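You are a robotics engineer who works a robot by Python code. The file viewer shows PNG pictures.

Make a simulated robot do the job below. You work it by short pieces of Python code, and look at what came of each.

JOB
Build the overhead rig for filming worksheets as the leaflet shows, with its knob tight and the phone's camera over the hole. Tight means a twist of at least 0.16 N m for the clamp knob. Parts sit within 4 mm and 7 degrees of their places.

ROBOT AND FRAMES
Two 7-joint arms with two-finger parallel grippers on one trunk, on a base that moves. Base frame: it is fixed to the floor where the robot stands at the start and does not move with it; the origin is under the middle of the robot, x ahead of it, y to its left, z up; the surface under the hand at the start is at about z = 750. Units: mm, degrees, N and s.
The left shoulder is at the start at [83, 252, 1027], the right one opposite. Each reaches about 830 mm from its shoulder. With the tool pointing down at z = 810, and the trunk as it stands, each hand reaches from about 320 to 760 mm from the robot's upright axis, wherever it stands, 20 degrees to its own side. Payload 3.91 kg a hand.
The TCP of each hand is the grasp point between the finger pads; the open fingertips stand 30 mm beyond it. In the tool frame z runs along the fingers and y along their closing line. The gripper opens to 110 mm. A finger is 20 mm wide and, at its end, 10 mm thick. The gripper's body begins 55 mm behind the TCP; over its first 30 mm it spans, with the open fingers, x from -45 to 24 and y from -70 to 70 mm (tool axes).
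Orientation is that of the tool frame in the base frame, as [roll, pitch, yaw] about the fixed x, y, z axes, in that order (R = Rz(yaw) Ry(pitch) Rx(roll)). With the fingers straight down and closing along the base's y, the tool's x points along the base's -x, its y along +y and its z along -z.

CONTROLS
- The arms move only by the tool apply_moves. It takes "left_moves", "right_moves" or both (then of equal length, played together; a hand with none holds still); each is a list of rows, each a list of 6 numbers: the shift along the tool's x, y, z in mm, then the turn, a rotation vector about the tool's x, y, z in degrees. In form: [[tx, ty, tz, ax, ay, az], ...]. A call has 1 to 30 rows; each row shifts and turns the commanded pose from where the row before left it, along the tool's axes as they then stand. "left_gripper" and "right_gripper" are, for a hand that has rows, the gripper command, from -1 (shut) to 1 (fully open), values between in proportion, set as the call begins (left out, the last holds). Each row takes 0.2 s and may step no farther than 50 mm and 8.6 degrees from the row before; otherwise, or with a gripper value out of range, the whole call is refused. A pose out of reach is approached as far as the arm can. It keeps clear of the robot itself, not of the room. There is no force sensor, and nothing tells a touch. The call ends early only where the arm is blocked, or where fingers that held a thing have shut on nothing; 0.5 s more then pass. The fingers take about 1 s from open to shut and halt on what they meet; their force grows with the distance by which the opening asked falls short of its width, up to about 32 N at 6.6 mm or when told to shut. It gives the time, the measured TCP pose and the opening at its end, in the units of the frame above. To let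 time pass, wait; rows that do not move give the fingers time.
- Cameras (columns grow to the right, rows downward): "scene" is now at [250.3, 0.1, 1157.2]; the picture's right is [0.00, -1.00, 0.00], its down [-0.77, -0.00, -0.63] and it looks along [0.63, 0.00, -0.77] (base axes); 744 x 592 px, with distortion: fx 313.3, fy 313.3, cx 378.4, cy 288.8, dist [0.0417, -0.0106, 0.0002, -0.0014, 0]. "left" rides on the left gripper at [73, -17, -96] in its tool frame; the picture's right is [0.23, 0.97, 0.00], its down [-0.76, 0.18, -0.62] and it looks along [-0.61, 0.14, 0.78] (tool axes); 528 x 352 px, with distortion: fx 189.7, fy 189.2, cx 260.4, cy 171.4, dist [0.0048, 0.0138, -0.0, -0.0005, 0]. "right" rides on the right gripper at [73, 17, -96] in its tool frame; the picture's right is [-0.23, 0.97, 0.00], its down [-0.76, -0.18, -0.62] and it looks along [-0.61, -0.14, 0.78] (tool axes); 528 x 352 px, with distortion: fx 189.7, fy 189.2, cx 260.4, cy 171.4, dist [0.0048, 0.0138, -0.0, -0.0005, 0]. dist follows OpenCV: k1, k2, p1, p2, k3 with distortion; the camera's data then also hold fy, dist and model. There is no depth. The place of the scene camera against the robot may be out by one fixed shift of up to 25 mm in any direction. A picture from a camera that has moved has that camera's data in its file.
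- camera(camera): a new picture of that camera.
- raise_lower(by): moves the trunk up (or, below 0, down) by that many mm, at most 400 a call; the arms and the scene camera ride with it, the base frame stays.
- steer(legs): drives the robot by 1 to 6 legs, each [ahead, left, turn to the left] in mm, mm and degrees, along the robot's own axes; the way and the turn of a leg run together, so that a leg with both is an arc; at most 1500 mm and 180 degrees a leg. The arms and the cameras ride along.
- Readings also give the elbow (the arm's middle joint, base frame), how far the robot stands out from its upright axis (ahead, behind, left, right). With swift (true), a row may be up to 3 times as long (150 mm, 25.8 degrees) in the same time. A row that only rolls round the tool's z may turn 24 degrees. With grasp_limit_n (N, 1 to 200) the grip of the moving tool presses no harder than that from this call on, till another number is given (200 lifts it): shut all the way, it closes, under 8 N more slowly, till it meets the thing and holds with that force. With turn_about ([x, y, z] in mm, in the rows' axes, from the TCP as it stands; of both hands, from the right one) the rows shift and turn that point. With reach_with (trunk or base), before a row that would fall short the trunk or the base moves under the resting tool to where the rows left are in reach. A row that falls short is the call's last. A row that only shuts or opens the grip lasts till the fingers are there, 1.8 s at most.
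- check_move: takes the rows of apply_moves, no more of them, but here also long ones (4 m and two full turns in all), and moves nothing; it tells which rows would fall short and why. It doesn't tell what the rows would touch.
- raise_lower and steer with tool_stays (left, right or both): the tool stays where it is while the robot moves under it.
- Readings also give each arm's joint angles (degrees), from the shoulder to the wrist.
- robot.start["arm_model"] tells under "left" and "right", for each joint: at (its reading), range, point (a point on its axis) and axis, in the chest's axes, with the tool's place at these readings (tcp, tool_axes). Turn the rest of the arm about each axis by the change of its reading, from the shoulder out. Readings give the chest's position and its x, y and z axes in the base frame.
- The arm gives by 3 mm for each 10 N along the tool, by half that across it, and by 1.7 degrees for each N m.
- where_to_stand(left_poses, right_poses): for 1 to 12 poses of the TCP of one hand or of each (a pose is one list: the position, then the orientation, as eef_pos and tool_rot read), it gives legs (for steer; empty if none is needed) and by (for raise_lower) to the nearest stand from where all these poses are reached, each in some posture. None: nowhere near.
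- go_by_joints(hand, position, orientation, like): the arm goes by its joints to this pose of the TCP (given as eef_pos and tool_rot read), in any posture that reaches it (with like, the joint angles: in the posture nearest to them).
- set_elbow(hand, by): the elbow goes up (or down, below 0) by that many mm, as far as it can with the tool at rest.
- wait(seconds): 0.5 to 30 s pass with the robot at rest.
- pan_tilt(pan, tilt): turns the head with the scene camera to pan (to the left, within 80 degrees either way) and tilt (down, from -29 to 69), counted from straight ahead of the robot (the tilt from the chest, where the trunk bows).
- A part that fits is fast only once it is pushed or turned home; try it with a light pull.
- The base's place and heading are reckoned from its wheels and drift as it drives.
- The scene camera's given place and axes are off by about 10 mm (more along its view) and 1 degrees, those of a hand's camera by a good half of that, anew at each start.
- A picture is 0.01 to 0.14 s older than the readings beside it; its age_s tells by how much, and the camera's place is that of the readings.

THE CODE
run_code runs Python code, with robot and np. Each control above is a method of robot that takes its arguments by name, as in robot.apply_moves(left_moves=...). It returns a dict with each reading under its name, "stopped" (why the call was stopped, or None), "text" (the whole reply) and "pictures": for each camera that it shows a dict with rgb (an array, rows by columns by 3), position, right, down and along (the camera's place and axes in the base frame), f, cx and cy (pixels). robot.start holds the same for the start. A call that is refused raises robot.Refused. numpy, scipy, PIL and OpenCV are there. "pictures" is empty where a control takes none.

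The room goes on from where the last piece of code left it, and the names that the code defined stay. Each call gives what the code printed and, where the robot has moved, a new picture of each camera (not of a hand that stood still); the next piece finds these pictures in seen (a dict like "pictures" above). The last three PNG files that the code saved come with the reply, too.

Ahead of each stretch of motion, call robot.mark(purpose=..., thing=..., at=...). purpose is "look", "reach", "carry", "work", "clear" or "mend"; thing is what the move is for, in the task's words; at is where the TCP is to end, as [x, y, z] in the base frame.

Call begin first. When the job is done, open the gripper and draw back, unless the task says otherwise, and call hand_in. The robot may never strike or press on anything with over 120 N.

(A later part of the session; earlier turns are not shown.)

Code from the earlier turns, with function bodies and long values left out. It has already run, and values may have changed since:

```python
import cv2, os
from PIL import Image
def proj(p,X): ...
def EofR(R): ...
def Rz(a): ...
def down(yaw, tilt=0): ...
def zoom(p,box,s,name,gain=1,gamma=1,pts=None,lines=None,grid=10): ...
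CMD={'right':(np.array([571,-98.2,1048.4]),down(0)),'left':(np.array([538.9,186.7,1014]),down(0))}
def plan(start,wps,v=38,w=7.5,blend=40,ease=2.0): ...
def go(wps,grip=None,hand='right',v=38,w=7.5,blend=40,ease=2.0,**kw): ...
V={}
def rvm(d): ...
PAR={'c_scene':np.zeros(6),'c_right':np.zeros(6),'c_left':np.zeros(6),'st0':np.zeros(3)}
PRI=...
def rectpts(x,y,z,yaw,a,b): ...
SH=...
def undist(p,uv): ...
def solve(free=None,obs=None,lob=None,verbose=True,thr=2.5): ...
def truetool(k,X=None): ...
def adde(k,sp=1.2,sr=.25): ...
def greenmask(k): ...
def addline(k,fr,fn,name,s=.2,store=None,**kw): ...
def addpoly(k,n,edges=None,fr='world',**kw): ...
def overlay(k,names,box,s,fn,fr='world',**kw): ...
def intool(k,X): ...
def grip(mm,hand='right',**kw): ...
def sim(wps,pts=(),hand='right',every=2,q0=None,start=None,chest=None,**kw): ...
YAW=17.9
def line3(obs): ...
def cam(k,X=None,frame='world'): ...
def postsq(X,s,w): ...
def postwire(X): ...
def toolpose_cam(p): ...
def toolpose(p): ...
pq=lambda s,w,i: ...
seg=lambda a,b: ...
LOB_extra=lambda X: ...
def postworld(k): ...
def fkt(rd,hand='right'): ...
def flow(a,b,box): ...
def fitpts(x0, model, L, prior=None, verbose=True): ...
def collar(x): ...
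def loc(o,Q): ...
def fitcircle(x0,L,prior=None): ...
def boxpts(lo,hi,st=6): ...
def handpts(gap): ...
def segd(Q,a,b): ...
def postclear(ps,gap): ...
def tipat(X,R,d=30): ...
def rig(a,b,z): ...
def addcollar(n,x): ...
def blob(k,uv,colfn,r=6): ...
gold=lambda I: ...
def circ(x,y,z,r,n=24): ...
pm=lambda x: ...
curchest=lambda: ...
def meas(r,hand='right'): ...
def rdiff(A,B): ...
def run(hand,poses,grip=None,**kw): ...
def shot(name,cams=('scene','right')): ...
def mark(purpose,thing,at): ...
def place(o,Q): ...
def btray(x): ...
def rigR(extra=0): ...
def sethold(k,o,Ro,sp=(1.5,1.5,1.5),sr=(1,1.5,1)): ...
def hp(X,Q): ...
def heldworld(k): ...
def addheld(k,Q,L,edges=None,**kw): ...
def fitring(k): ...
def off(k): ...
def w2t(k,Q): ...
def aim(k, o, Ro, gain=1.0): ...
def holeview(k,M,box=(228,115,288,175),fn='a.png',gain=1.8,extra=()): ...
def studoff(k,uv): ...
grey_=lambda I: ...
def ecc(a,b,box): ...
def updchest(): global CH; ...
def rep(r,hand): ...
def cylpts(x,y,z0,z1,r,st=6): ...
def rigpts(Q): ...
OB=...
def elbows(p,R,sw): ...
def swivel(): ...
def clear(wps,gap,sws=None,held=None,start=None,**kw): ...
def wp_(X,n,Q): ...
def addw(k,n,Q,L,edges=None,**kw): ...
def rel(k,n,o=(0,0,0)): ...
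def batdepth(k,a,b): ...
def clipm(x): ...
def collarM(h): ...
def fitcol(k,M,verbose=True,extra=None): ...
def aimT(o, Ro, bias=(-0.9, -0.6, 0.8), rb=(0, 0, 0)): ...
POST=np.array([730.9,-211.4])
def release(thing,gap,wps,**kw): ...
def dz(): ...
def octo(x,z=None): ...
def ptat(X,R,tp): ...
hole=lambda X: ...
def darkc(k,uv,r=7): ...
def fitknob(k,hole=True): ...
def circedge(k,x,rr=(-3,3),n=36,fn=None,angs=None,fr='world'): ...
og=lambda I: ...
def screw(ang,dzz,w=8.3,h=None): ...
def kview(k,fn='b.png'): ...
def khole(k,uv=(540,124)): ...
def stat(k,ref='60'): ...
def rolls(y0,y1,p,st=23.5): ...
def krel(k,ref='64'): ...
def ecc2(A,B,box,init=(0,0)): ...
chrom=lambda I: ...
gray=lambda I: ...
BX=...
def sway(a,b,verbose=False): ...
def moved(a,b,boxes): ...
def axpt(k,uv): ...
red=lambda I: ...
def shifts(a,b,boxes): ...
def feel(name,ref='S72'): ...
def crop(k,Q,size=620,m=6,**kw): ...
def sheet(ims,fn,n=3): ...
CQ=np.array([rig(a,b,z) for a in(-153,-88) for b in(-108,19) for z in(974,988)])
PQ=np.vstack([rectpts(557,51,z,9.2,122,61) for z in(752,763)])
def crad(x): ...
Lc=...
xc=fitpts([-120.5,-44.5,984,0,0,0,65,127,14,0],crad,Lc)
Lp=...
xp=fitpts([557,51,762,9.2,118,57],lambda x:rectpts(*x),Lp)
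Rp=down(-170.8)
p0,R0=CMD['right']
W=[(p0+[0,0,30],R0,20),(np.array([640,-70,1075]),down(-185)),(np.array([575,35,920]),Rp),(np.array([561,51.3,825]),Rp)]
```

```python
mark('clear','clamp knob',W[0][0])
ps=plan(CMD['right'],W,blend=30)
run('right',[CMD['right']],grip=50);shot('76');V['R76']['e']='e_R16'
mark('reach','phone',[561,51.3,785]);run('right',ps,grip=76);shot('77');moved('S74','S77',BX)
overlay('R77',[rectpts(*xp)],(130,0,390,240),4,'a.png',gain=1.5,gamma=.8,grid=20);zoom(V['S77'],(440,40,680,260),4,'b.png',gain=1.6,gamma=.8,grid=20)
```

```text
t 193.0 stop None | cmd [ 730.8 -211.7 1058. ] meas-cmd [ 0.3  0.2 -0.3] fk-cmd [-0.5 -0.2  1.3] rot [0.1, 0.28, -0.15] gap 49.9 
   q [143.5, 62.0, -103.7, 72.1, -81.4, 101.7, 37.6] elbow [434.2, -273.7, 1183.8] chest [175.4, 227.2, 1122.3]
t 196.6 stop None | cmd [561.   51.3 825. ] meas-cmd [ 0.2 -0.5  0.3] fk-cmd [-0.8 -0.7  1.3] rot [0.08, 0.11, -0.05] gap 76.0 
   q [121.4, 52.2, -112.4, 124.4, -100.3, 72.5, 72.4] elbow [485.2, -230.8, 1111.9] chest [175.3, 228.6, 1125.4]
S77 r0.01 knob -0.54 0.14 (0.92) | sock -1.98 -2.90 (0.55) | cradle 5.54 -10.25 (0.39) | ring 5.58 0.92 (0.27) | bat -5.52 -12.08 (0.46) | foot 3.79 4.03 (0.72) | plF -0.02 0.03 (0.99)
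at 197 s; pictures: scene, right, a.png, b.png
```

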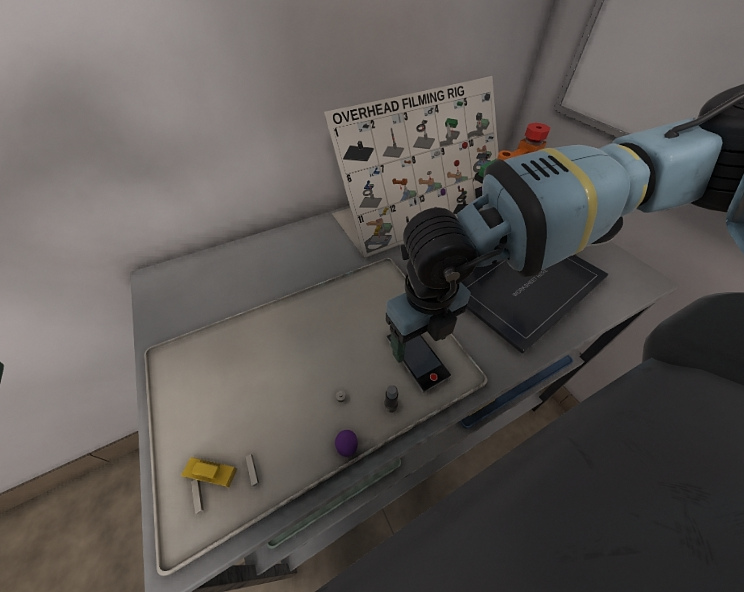

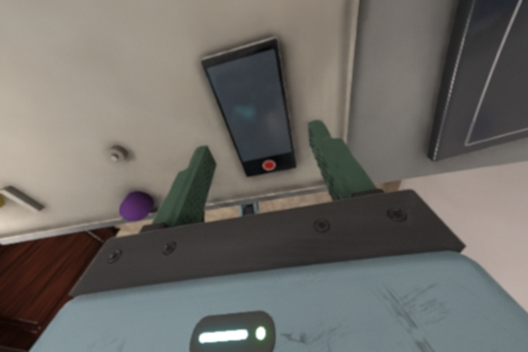

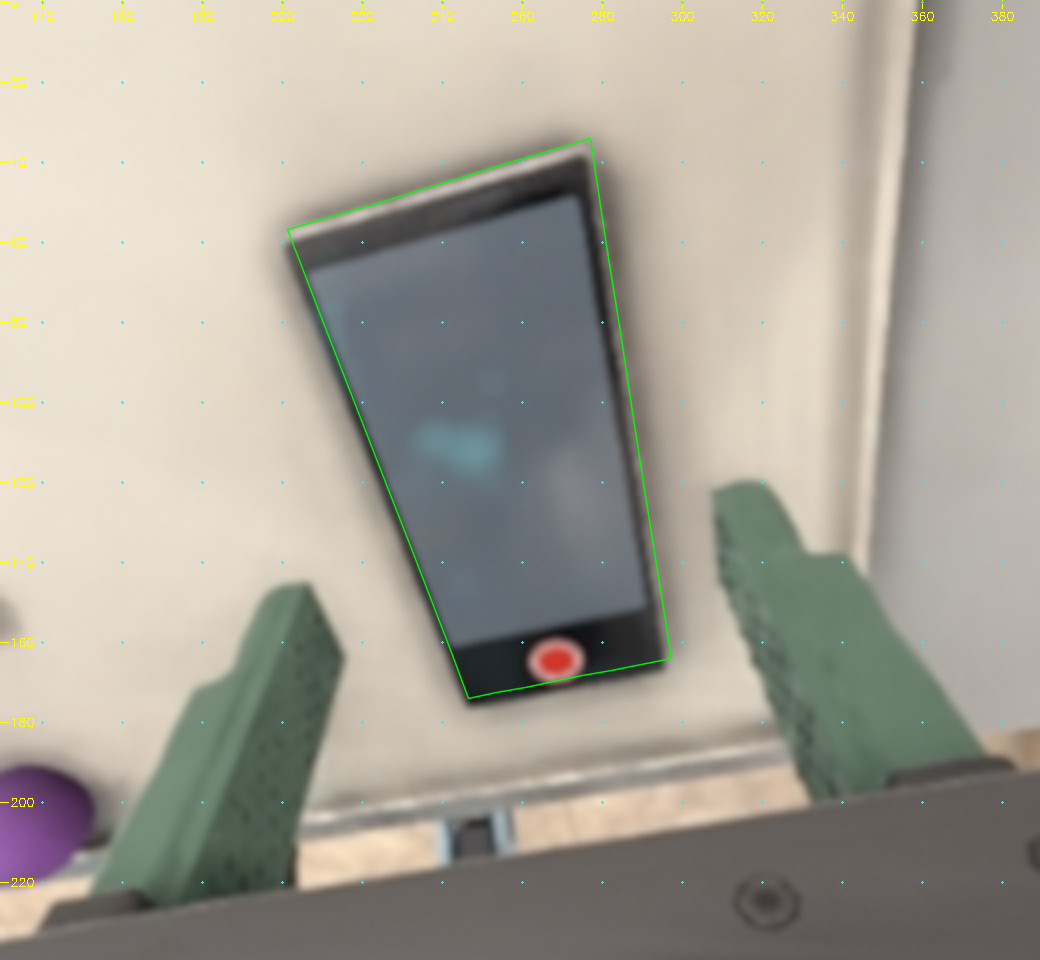

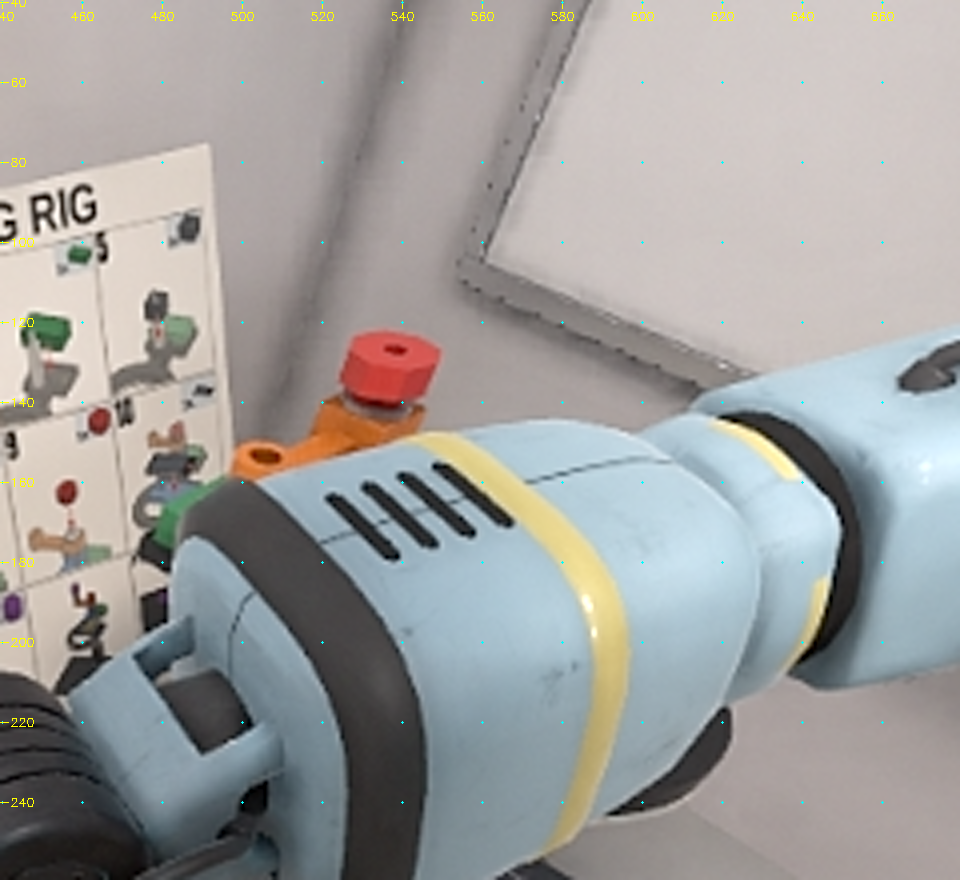

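```python
PAR['ph']=np.array([560,51.4,762,9.2,117,57.]);PRI['ph']=(PAR['ph'].copy(),np.array([9,9,2,3,3,2.]))
SH['ph']=lambda X:rectpts(*X['ph'])
Lp=[('R77',0,202.5,60.3),('R77',3,276,38),('R77',2,295.5,166.5),('R77',1,246.5,176)]
for z in(760,762,764): fitpts([560,51,z,9.2,117,57],lambda x:rectpts(*x),Lp,prior=[99,99,.01,99,99,99])
adde('R77',1.,.2);O=[('R77','world',(lambda X,i=i:SH['ph'](X)[i]),np.array([u,v]),.5,'c%d'%i) for _,i,u,v in Lp]
solve(['ph'],O,[],False)
for k in('R26','R27'):
    if V[k].get('e') is None and 'e_'+k not in PAR: adde(k,1.,.2)
L=[]
for k in('R77','R2','R3','R4','R26','R27'): addpoly(k,'ph',store=L,s=.3);addpoly(k,'scr',store=L,s=.3)
print([(l[0],l[5]) for l in L])
scr0=PAR['scr'].copy()
solve(['ph','scr','e_R77']+[e for e in('e_R26','e_R27') if e in PAR],O,L)
overlay('R77',['ph','scr'],(180,20,320,190),6,'a.png',gain=1.5,gamma=.8,grid=20)
print(w2t('R77',PAR['ph'][:3]))
```

```text
[560.6, 51.3, 760.0, 8.9, 116.9, 55.4] rms 0.19 max 0.4
[561.5, 51.2, 762.0, 8.9, 115.5, 54.8] rms 0.19 max 0.4
[562.4, 51.1, 764.0, 8.9, 114.0, 54.1] rms 0.19 max 0.4
[('R77', 'ph_e0'), ('R77', 'ph_e1'), ('R77', 'ph_e2'), ('R77', 'ph_e3'), ('R77', 'scr_e0'), ('R77', 'scr_e1'), ('R77', 'scr_e2'), ('R77', 'scr_e3'), ('R2', 'ph_e0'), ('R2', 'ph_e2'), ('R2', 'ph_e3'), ('R2', 'scr_e2'), ('R2', 'scr_e3'), ('R3', 'ph_e2'), ('R3', 'ph_e3'), ('R3', 'scr_e0'), ('R3', 'scr_e2'), ('R3', 'scr_e3'), ('R4', 'ph_e2'), ('R4', 'ph_e3'), ('R4', 'scr_e0'), ('R4', 'scr_e2'), ('R4', 'scr_e3'), ('R26', 'ph_e0'), ('R26', 'ph_e1'), ('R26', 'ph_e3'), ('R26', 'scr_e0'), ('R26', 'scr_e1'), ('R26', 'scr_e3'), ('R27', 'ph_e0'), ('R27', 'ph_e1'), ('R27', 'scr_e1'), ('R27', 'scr_e3')]
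rms 0.86 98
  ph [561.74, 51.52, 761.13, 9.18, 117.64, 56.34] +- [0.23, 0.19, 0.83, 0.15, 0.71, 0.35]
  scr [570.28, 53.16, 762.31, 8.98, 89.84, 51.62] +- [0.2, 0.21, 0.78, 0.18, 0.55, 0.33]
  e_R77 [1.39, -0.01, 0.22, -0.04, 0.05, 0.1] +- [0.42, 0.28, 0.49, 0.19, 0.19, 0.15]
  e_R26 [0.34, -0.18, -0.57, 0.03, -0.1, 0.22] +- [0.6, 0.58, 0.86, 0.18, 0.19, 0.25]
  e_R27 [0.23, 0.19, -0.2, 0.06, -0.01, -0.01] +- [0.33, 0.31, 0.53, 0.19, 0.19, 0.17]
  bad: [('R77', 'c0', [-1.8, -0.0]), ('R26', 'scr_e0', [1.2, 1.0])]
[ 0.4 -0.6 64.9]
at 197 s; pictures: a.png
```

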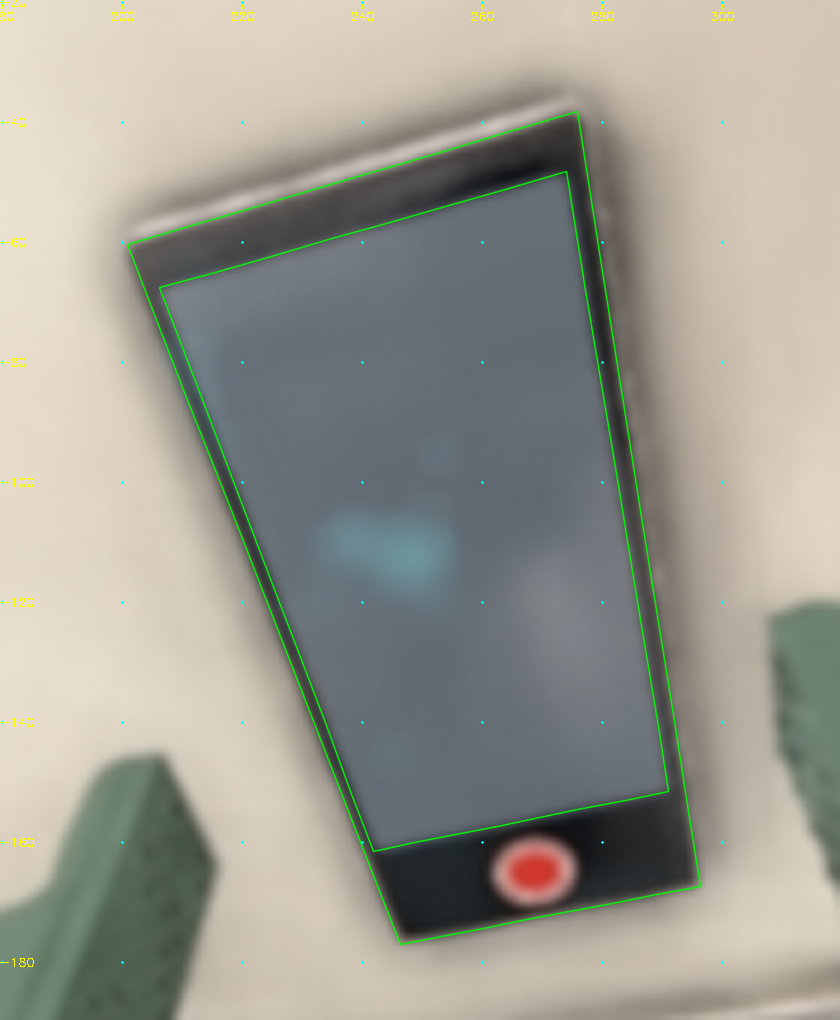

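```python
p0,R0=CMD['right'];pg=p0+R0@[.3,-.5,41.0];mark('reach','phone',pg);go([(pg,R0,16)]);shot('78');V['R78']['e']='e_R77'
ph=PAR['ph'];PM={'t':rectpts(0,0,0,0,ph[4],ph[5]),'s':(SH['scr'](PAR)-ph[:3])@Rz(ph[3])};PM['s']=rectpts(8.6,0,.6,0,90.2,51.8)
sethold('R78',ph[:3],Rz(ph[3]),sr=(.4,.4,1))
def fitphone(k,e1=(0,2,3),e2=(0,1,2,3)):
    for it in range(2):
        L=[];addheld(k,PM['t'],L,e1,s=.3);addheld(k,PM['s'],L,e2,s=.3);solve(['h'],[],L,it==1)
fitphone('R78');overlay('R78',[hp(PAR,PM['t']),hp(PAR,PM['s'])],(170,20,350,220),5,'a.png',fr='right',gain=1.5,gamma=.8,grid=20)
if abs(PAR['h'][0])<.9 and abs(PAR['h'][1])<1.5 and 22<PAR['h'][2]<25:
    grip(0);shot('79');V['R79']['e']='e_R77';PRI['h']=(PAR['h'].copy(),np.array([1.5,1.5,1.5,1,1,1]));fitphone('R79');overlay('R79',[hp(PAR,PM['t']),hp(PAR,PM['s'])],(170,20,350,220),5,'b.png',fr='right',gain=1.5,gamma=.8,grid=20)
```

```text
t 198.1 stop None | cmd [561.2  51.8 784. ] meas-cmd [-0.1 -1.   1.4] fk-cmd [-1.2  0.   2. ] rot [0.08, 0.11, -0.05] gap 76.0 
   q [116.2, 50.6, -113.8, 121.5, -105.4, 69.2, 73.0] elbow [491.7, -225.2, 1091.1] chest [175.4, 228.8, 1125.4]
rms 0.8 20
  h [-0.21, 0.05, 23.92, -0.0, -0.22, -0.01] +- [0.14, 0.11, 0.28, 0.37, 0.28, 0.17]
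  bad: []
t 199.2 stop None | cmd [561.2  51.8 784. ] meas-cmd [-0.1 -1.   1.3] fk-cmd [-1.2  0.   2. ] rot [0.08, 0.11, -0.05] gap 57.2 
   q [116.2, 50.6, -113.8, 121.5, -105.4, 69.2, 73.0] elbow [491.7, -225.2, 1091.1] chest [175.4, 228.8, 1125.4]
rms 1.07 20
  h [-0.15, -0.55, 23.73, 0.08, -0.24, -0.2] +- [0.15, 0.12, 0.31, 0.73, 0.34, 0.18]
  bad: [('R79', 'h0', [-0.2, 1.0])]
at 199 s; pictures: scene, right, a.png, b.png
```

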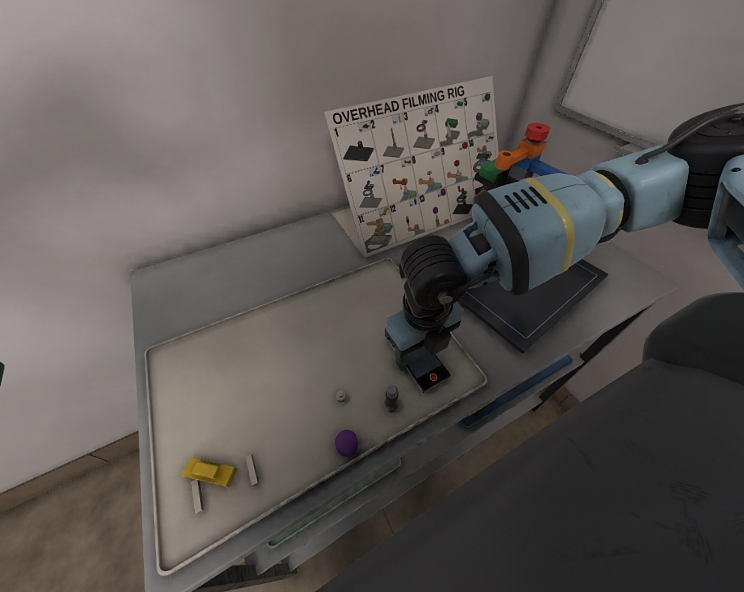

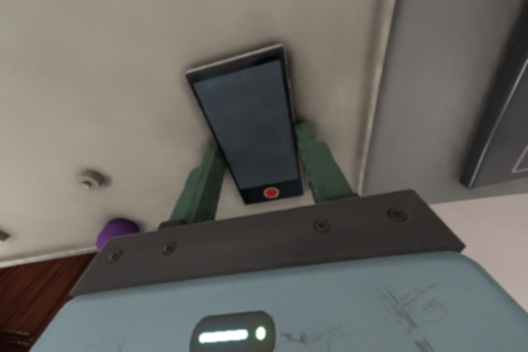

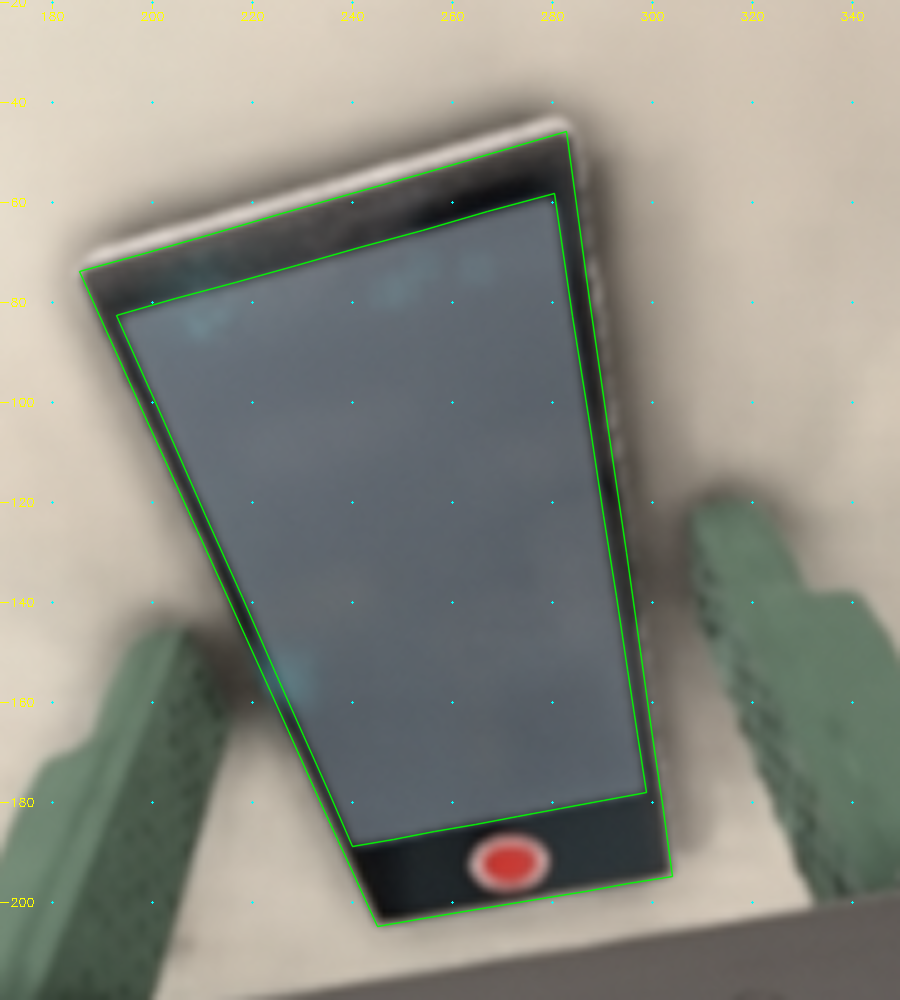

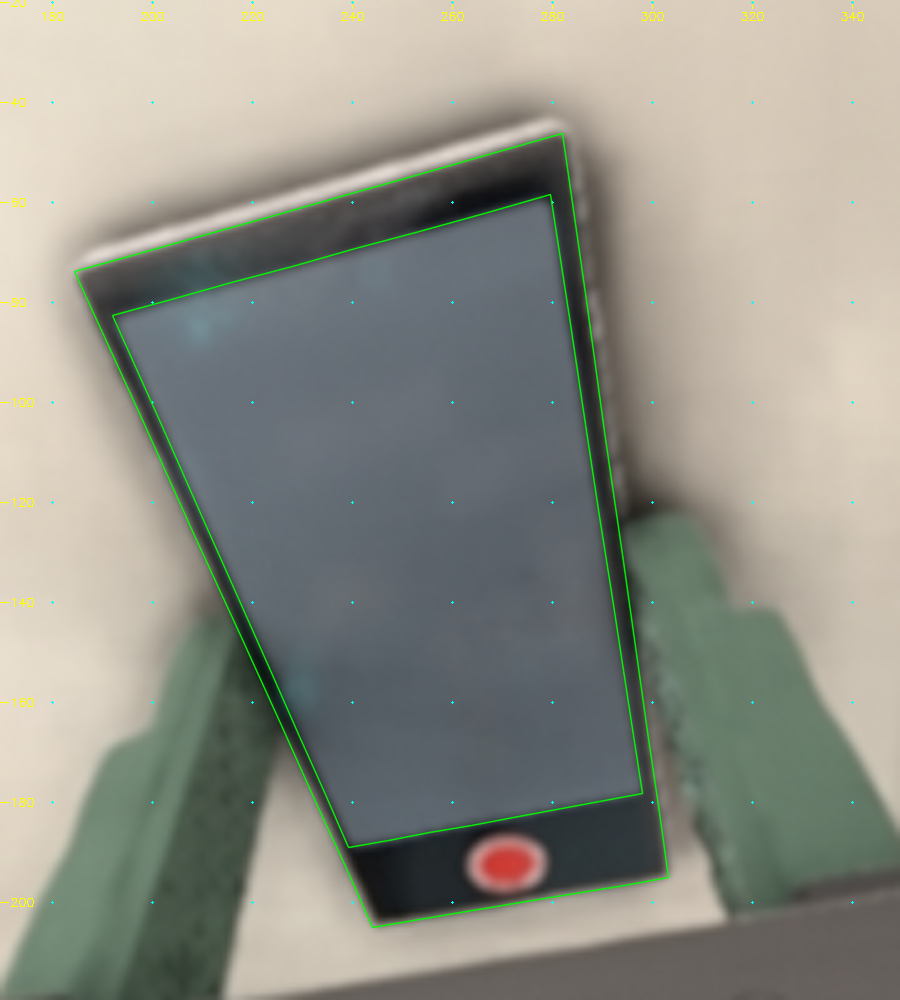

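```python
p0,R0=CMD['right'];Rc_=down(YAW-90);HP=hp(PAR,boxpts([-59,-29,-11],[59,29,0],5))
P1=rig(-118.5-27,-43,1042)
W=[(p0+[0,0,70],R0),(np.array([570,-40,1050]),down(-120)),(P1+Rz(YAW)@[-4,50,8],Rc_),(P1,Rc_,22)]
clear(W,58,held=HP)
mark('carry','phone',rig(-118.5,-43,1015));go(W);shot('80');V['R80']['e']='e_R16'
PRI['h']=(PAR['h'].copy(),np.array([1.5,1.5,1.5,1,1,1]));fitphone('R80')
overlay('R80',[crad(xc)[:4]],(170,10,380,220),5,'a.png',gain=1.5,gamma=.8,grid=20);zoom(V['S80'],(520,90,690,240),6,'b.png',gain=1.6,gamma=.8,grid=20)
```

```text
hand {'held/rim': 35, 'fing/cradle': 27, 'held/cradle': 21}
  swivel -2 arm clearance 41 at 0/48
  swivel 13 arm clearance 63 at 0/48
  swivel 28 arm clearance 100 at 0/48
t 203.6 stop None | cmd [ 605.7 -297.  1042. ] meas-cmd [-0.   0.   0.7] fk-cmd [-0.5 -0.2  1.7] rot [-0.06, 0.19, -0.15] gap 57.2 
   q [138.5, 87.4, -90.3, 93.9, -87.7, 109.6, -92.7] elbow [316.9, -341.8, 1130.5] chest [175.3, 228.7, 1125.9]
rms 1.3 20
  h [-0.02, -0.51, 23.65, 0.03, -0.45, -0.23] +- [0.13, 0.13, 0.3, 0.72, 0.32, 0.17]
  bad: [('R80', 'h0', [-0.2, 1.6])]
at 204 s; pictures: scene, right, a.png, b.png
```

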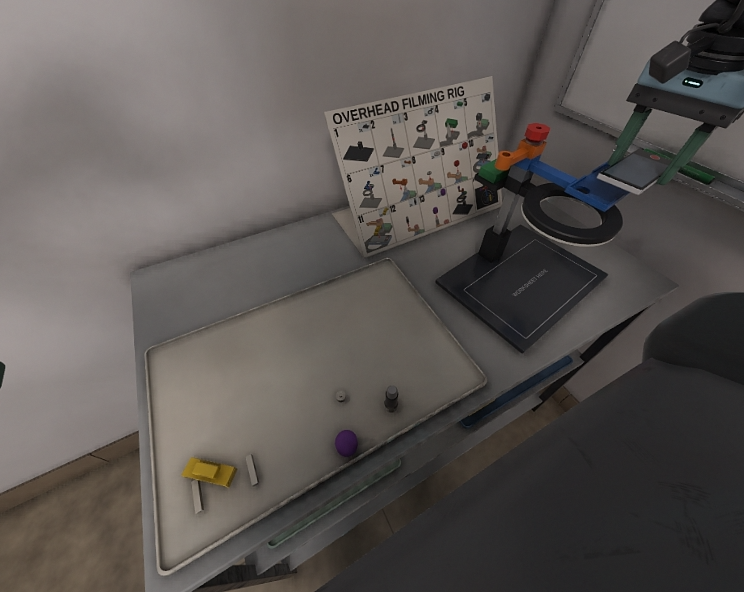

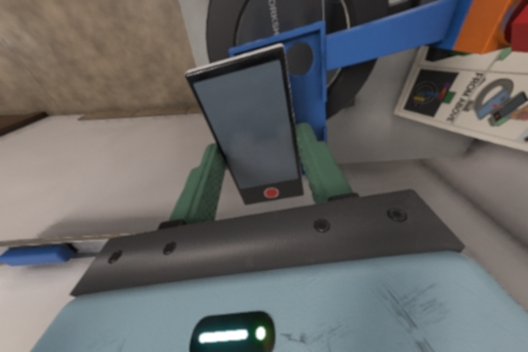

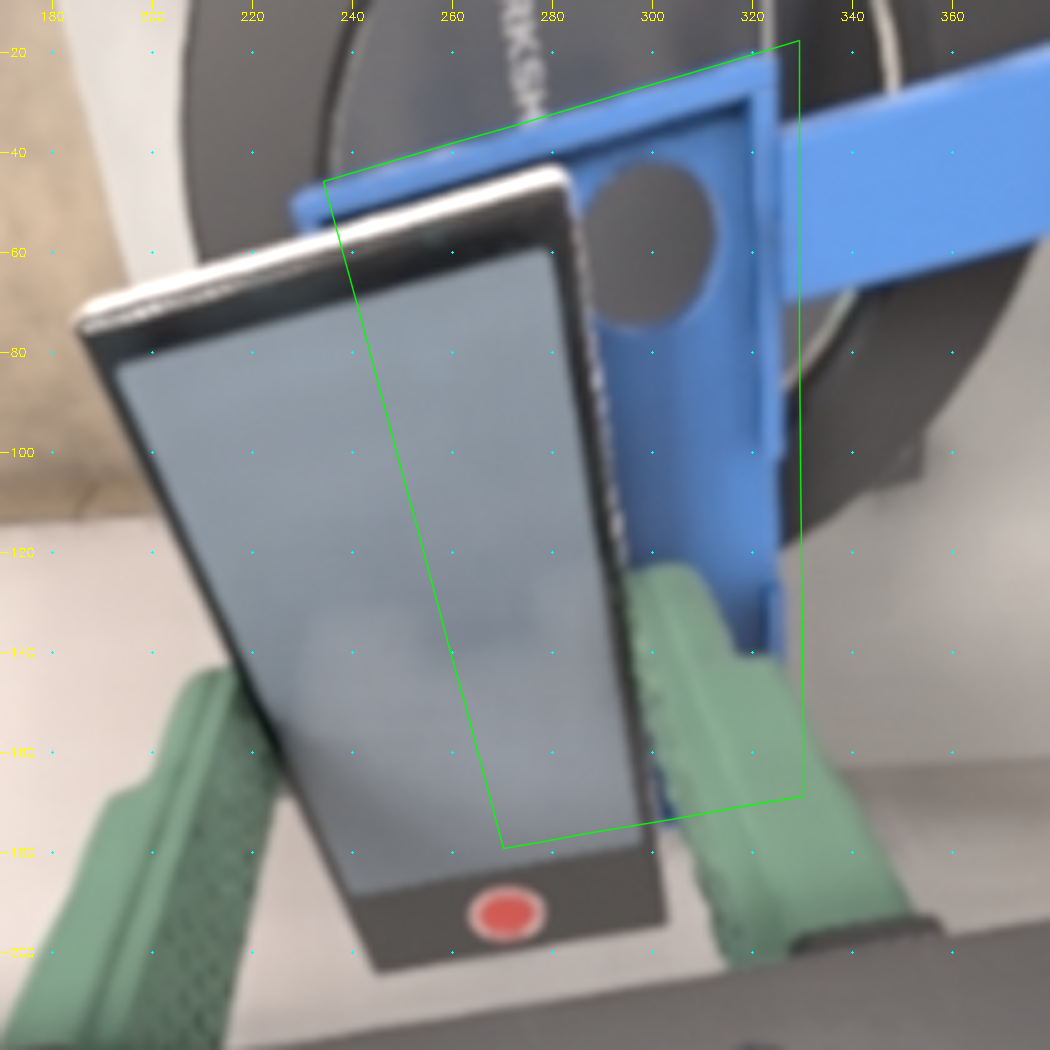

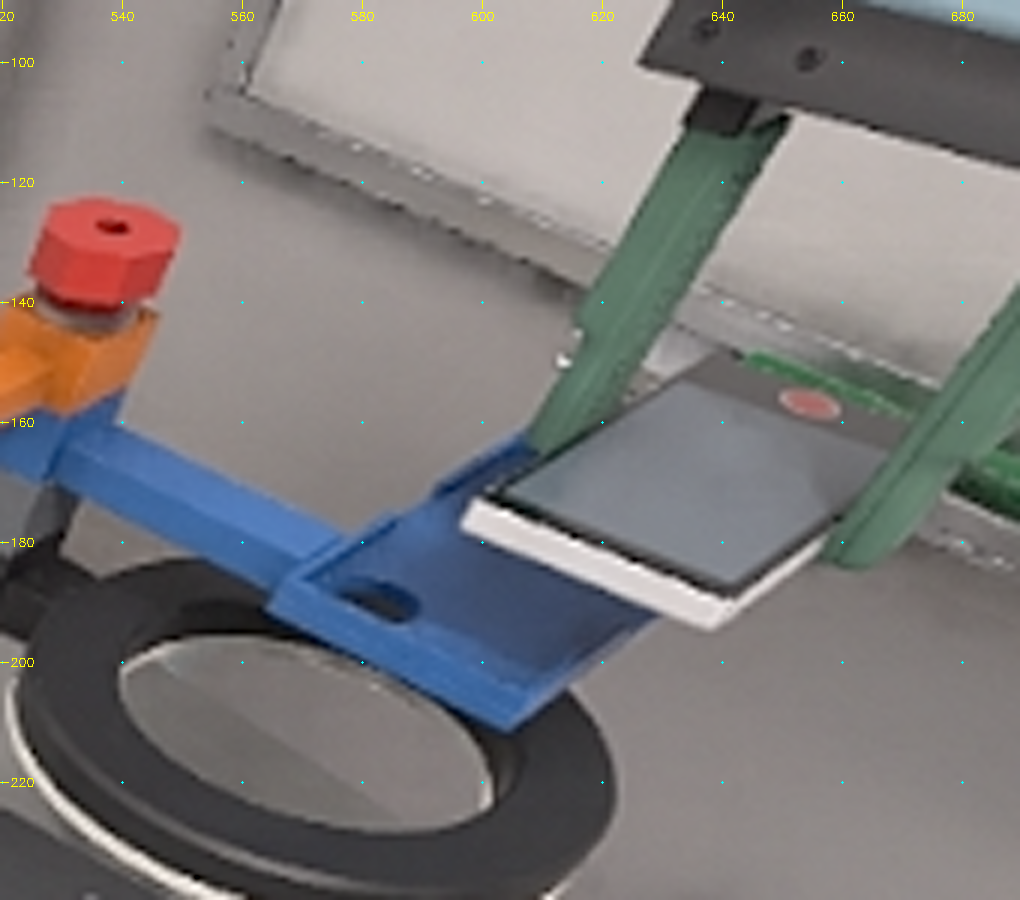

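```python
Image.fromarray(np.hstack([zoom(V['R80'],b,16,None,gain=1.8,gamma=.8,grid=5) for b in((218,35,248,70),(305,10,335,45),(310,95,340,130),(290,155,320,190))])).save('a.png')
zoom(V['S80'],(560,142,676,216),14,'b.png',gain=1.9,gamma=.8,grid=5)
zoom(V['R76'],(300,80,450,205),8,'c.png',gain=1.5,gamma=.8,grid=10)
```

```text
at 204 s; pictures: a.png, b.png, c.png
```

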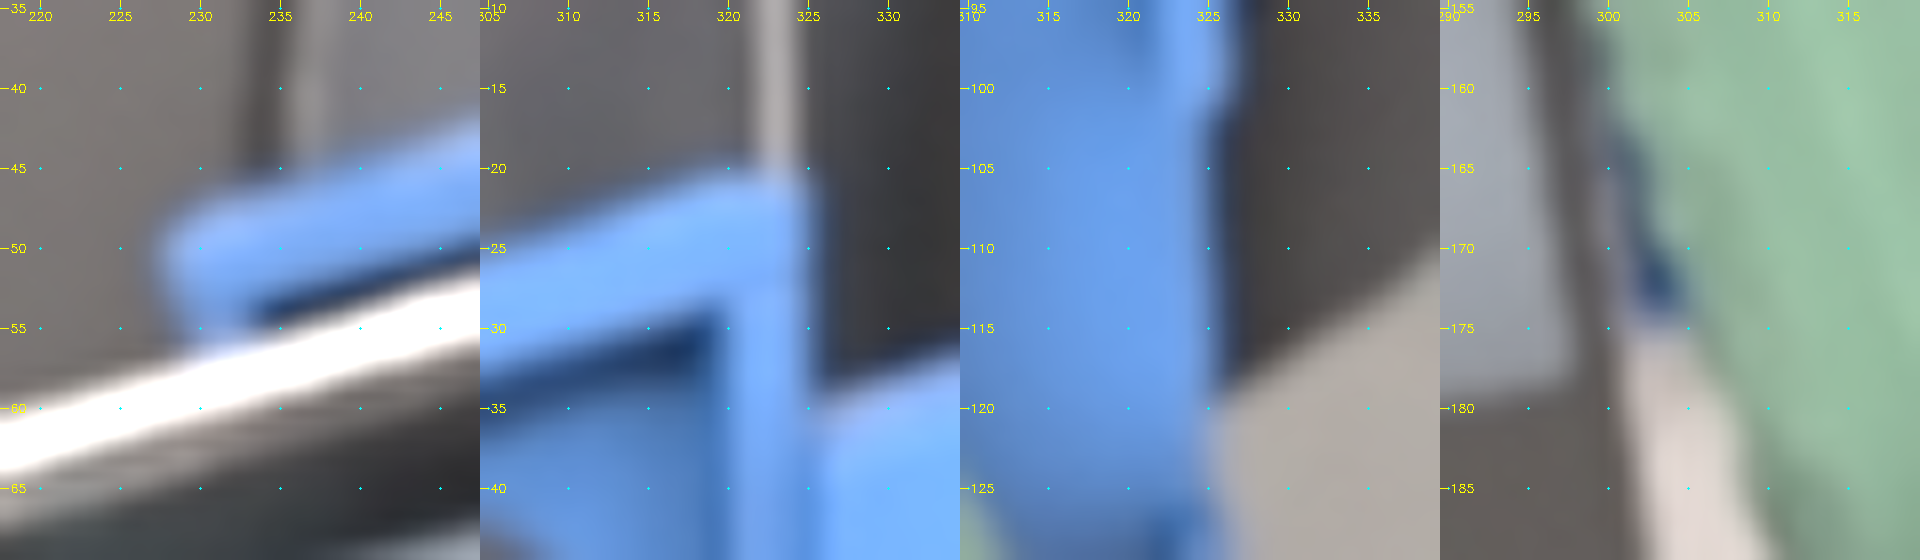

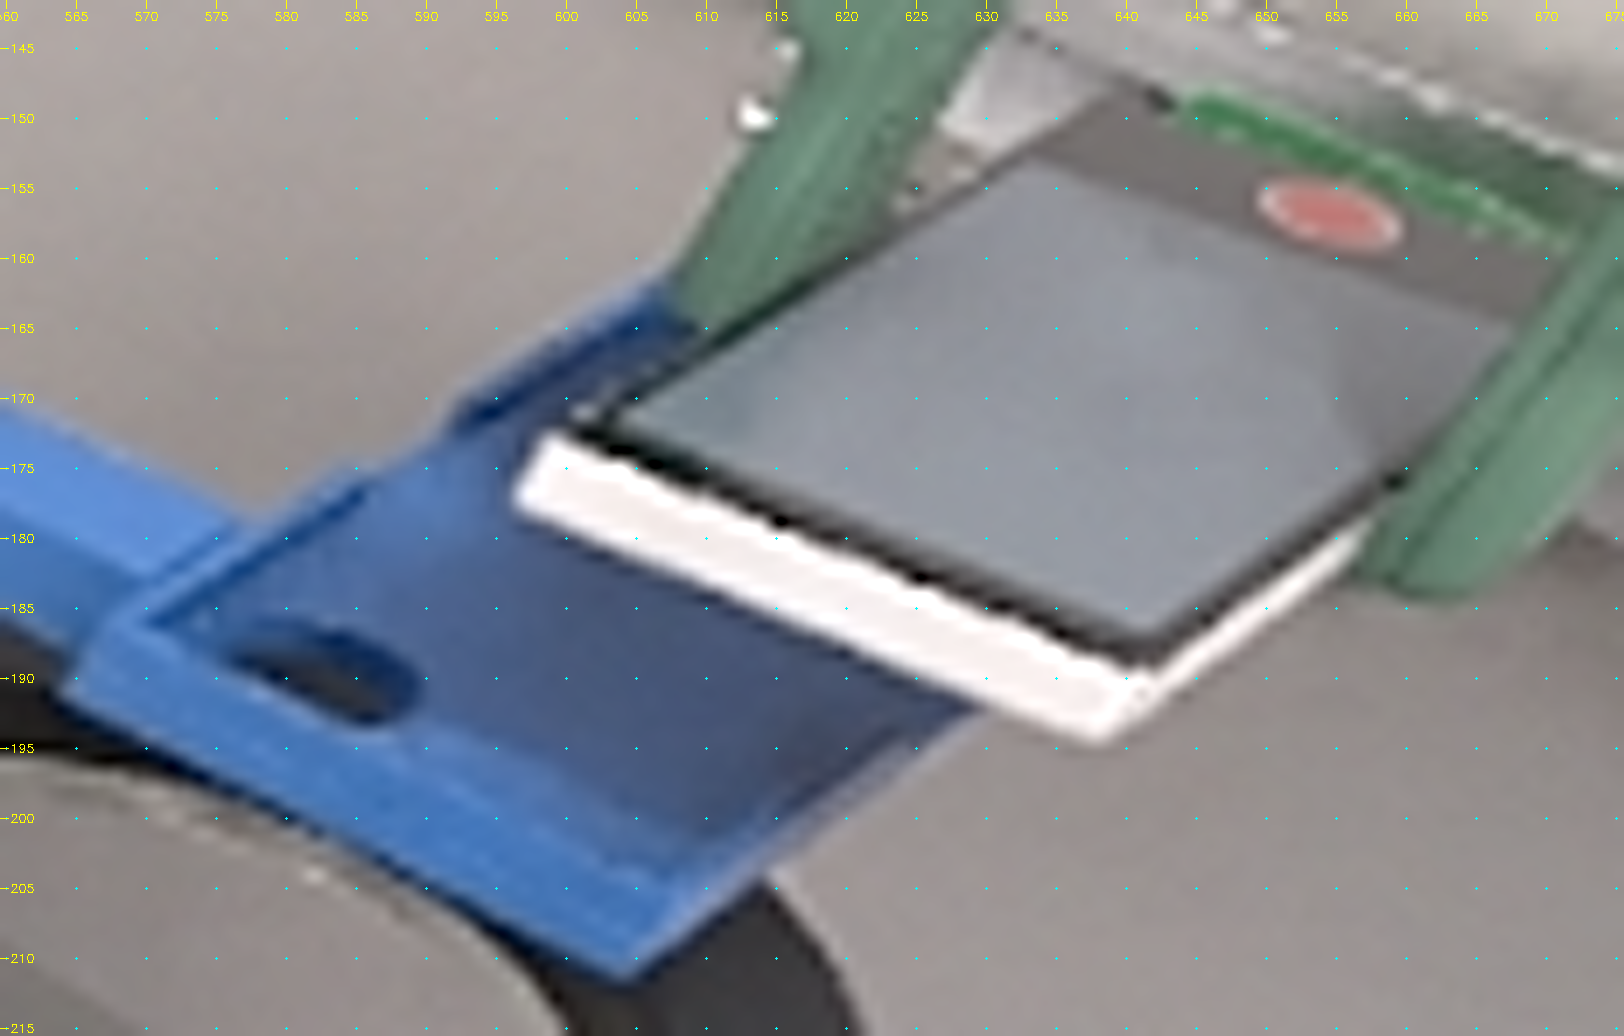

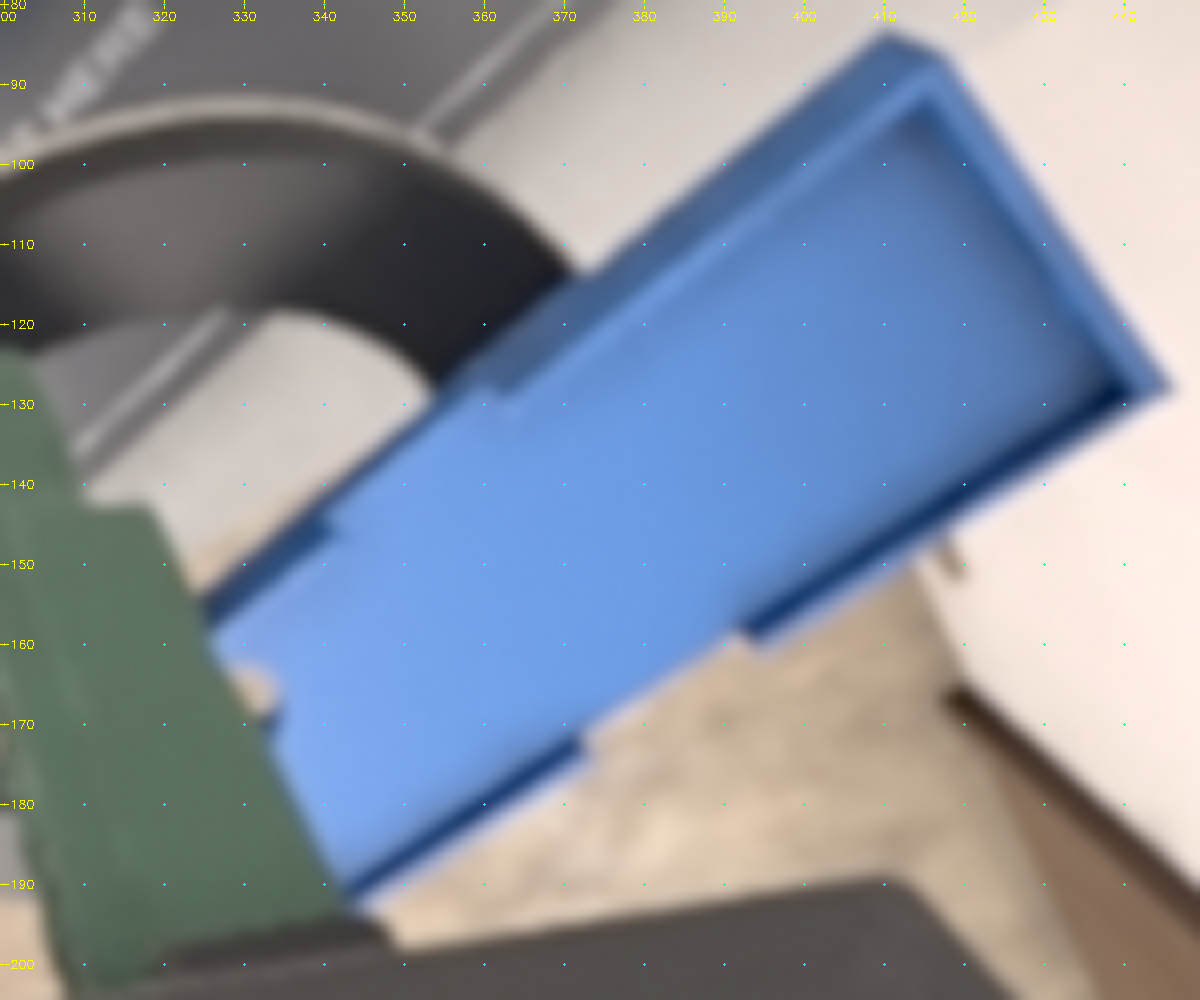

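```python
PAR['cr']=np.r_[rig(-119.5,-43.5,985),0,-1,0];PRI['cr']=(PAR['cr'].copy(),np.array([9,9,9,1,1.5,2]))
PAR['cd']=np.array([32,62.5,2.7,12,8,5.]);PRI['cd']=(PAR['cd'].copy(),np.array([1.5,2,1,2,1,1]))
def cpt(X,n):
    w,l,t,nn,H,hr=X['cd']
    Q={'A':[w,l,0],'B':[-w,l,0],'C':[-w,-l,0],'D':[w,-l,0],'a':[w-t,l-t,0],'b':[t-w,l-t,0],'c':[t-w,t-l,0],'d':[w-t,t-l,0],'n1':[w,nn,0],'n2':[w,-nn,0],'m1':[-w,nn,0],'m2':[-w,-nn,0],'A0':[w,l,-H],'B0':[-w,l,-H],'D0':[w,-l,-H],'C0':[-w,-l,-H],'n1i':[w-t,nn,0]}
    return wp_(X,'cr',[Q[i] for i in n.split()])
def own(k,sp,sr):
    e0=PAR.get(V[k].get('e','e_'+k),np.zeros(6)).copy();V[k]['e']='e_'+k;PAR['e_'+k]=e0;PRI['e_'+k]=(e0.copy(),np.array([sp]*3+[sr]*3));return 'e_'+k
ob=lambda k,n,u,v,s=.5:(k,'world',(lambda X:cpt(X,n)[0]),np.array([u,v]),s,n)
def hw(X,k,Q): p,R=truetool(k,X);return p+hp(X,Q)@R.T
oh=lambda k,Q,u,v,s=.5:(k,'world',(lambda X:hw(X,'R'+k[1:],Q)),np.array([u,v]),s,'held')
O=[ob('R80','a',320,28.2,.4),ob('R80','b',232.6,53.1,.5),ob('R80','B',226.8,50.6,.7),ob('R80','n1',326.5,101.3,.5),ob('R80','n2',326.7,126.8,.8),ob('R80','A',325.2,22.5,.8),
ob('R76','D',417.3,86.7),ob('R76','C',446.3,128),ob('R76','d',415.8,90.8),ob('R76','c',440.8,128.6),ob('R76','m2',394.2,161.5),ob('R76','m1',373.8,174.6),ob('R76','D0',410.6,83.2),ob('R76','n1',342.8,146.2,.8),ob('R76','n2',362.5,129.3,.8),
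ob('S80','A0',563.7,191.2),ob('S80','B0',604.2,212),ob('S80','B',607.8,206.8,.8),ob('S80','A',567,186.3,.8),ob('S80','a',569.7,186.2),ob('S80','n1',584.5,174.8,.7),ob('S80','n2',591.8,169.8,.8),
oh('S80',PM['s'][3],603.7,170.8),oh('S80',PM['s'][0],641.3,186.7),oh('S80',PM['s'][2],632.8,152.9),oh('S80',PM['t'][3],598.8,172.1),oh('S80',PM['t'][0],642,189.7),oh('S80',PM['t'][2],639.5,148,.8)]
nm=['A','B','C','D','m1','m2'];O+=[ob(k,nm[i],u,v,.7) for k,i,u,v in Lc if k in('R75_25','R75_50')]
fr=['cr','cd',own('R76',1,.3),own('S80',3,.25),own('R75_25',1.2,.4),own('R75_50',1.2,.4),own('R80',.3,.15)]
solve(fr,O,[],False)
L=[]
for n in('A n1','a b','a n1i'): addline('R80','world',(lambda X,n=n:cpt(X,n)),n,store=L,s=.3,**({'rng':(0,.35)} if n=='a b' else {}))
L.append(('R80','world',lambda X:cpt(X,'C D'),undist(V['R80'],np.array([[302,175.4],[304,175.1]])),.5,'CD'))
solve(fr,O,L);rel('R80','cr');print(Rz(-YAW)@(PAR['cr'][:3]-np.r_[POST,0]))
overlay('R80',[cpt(PAR,'A B C D'),cpt(PAR,'a b c d')],(210,10,350,190),6,'a.png',gain=1.5,gamma=.8,grid=20)
```

```text
rms 0.71 128
  cr [630.31, -291.28, 983.7, -0.19, -2.07, -0.43] +- [0.4, 0.51, 0.68, 0.36, 0.45, 0.2]
  cd [32.81, 63.19, 2.94, 11.86, 8.96, 5.0] +- [0.2, 0.37, 0.15, 0.23, 0.49, 1.0]
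  e_R76 [0.87, -1.16, -0.51, -0.36, 0.04, 0.29] +- [1.0, 0.8, 0.83, 0.3, 0.26, 0.25]
  e_S80 [-5.54, -1.7, -0.69, -0.1, -0.06, -0.07] +- [1.95, 2.28, 2.01, 0.19, 0.2, 0.18]
  e_R75_25 [-1.27, -0.36, -0.13, -0.08, 0.05, -0.27] +- [0.76, 0.8, 1.02, 0.31, 0.32, 0.27]
  e_R75_50 [-1.24, 0.47, 0.93, 0.01, 0.3, 0.25] +- [0.87, 0.83, 1.2, 0.32, 0.35, 0.28]
  e_R80 [-0.35, 0.07, -0.52, -0.02, 0.08, 0.02] +- [0.29, 0.29, 0.3, 0.14, 0.14, 0.13]
  bad: []
held in cr [-25.02, 2.11, 36.36] [2.38, -0.89, 89.94]
[-120.3  -45.1  983.7]
at 204 s; pictures: a.png
```

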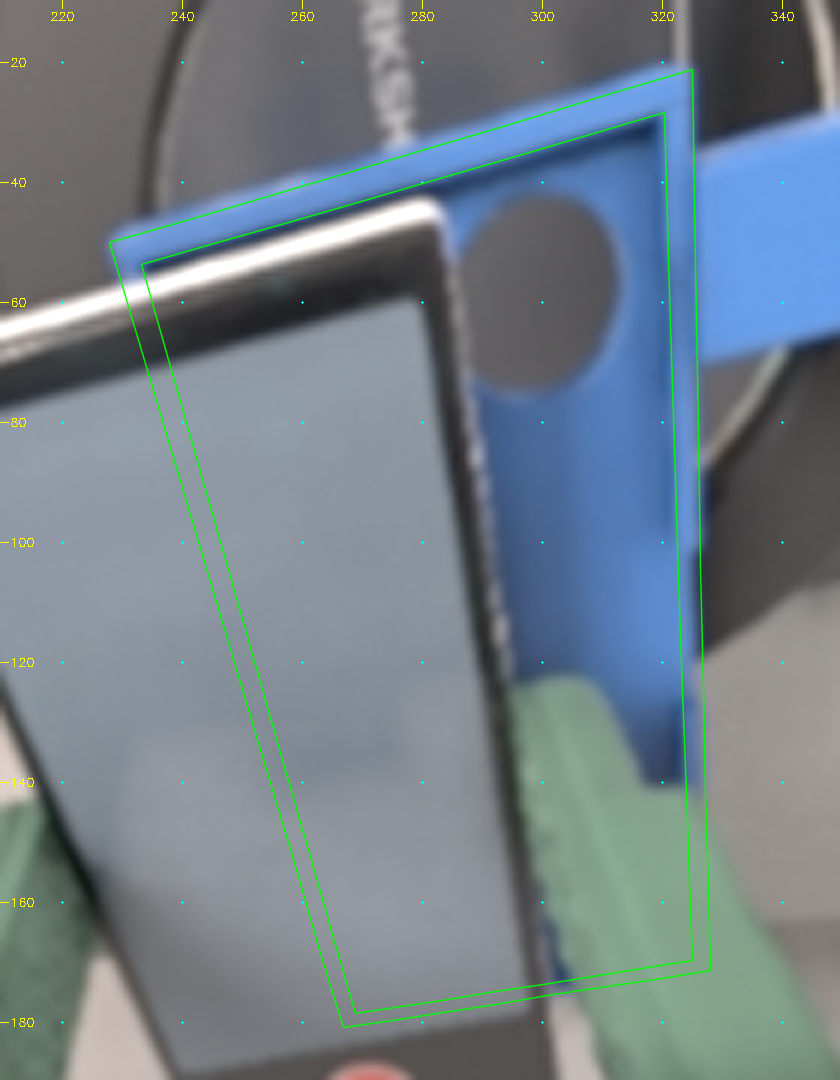

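```python
def crR(): return Rz(YAW)@rvm(PAR['cr'][3:])
Ro=Rz(YAW)@rvm([-.1,-1.8,-.4])@Rz(90)
pa,Ra=aim('R80',wp_(PAR,'cr',[0,0,19]),Ro);pb,Rb=aim('R80',wp_(PAR,'cr',[0,0,12]),Ro);print(pa,pb,EofR(Rb))
go([(pa,Ra,14),(pb,Rb,5)],blend=6);shot('81');V['R81']['e']='e_R16';fitphone('R81',e1=(2,3));rel('R81','cr')
a=overlay('R81',[cpt(PAR,'A B C D'),cpt(PAR,'a b c d')],(170,20,330,215),5,None,gain=1.5,gamma=.8,grid=20);b=zoom(V['R81'],(170,20,330,215),5,None,gain=1.5,gamma=.8,grid=10);Image.fromarray(np.hstack([a,b])).save('a.png')
zoom(V['S81'],(555,142,665,216),14,'b.png',gain=1.9,gamma=.8,grid=5)
```

```text
[ 629.9 -291.3 1025.6] [ 630.1 -291.3 1018.6] [177.9   0.8 107.9]
t 205.0 stop None | cmd [ 630.1 -291.3 1018.6] meas-cmd [-1.4  1.2  1.7] fk-cmd [-1.3  1.1  1.7] rot [-0.11, 0.39, 0.11] gap 57.2 
   q [135.2, 85.7, -91.5, 92.9, -88.7, 103.1, -92.7] elbow [324.9, -339.3, 1129.6] chest [175.4, 228.6, 1125.9]
rms 1.17 18
  h [-0.01, -0.66, 23.66, 0.48, -0.34, -0.44] +- [0.15, 0.14, 0.37, 0.78, 0.39, 0.2]
  bad: [('R81', 'h0', [-0.3, 1.2])]
held in cr [-0.63, 0.73, 12.15] [0.82, 0.1, 90.1]
at 205 s; pictures: scene, right, a.png, b.png
```

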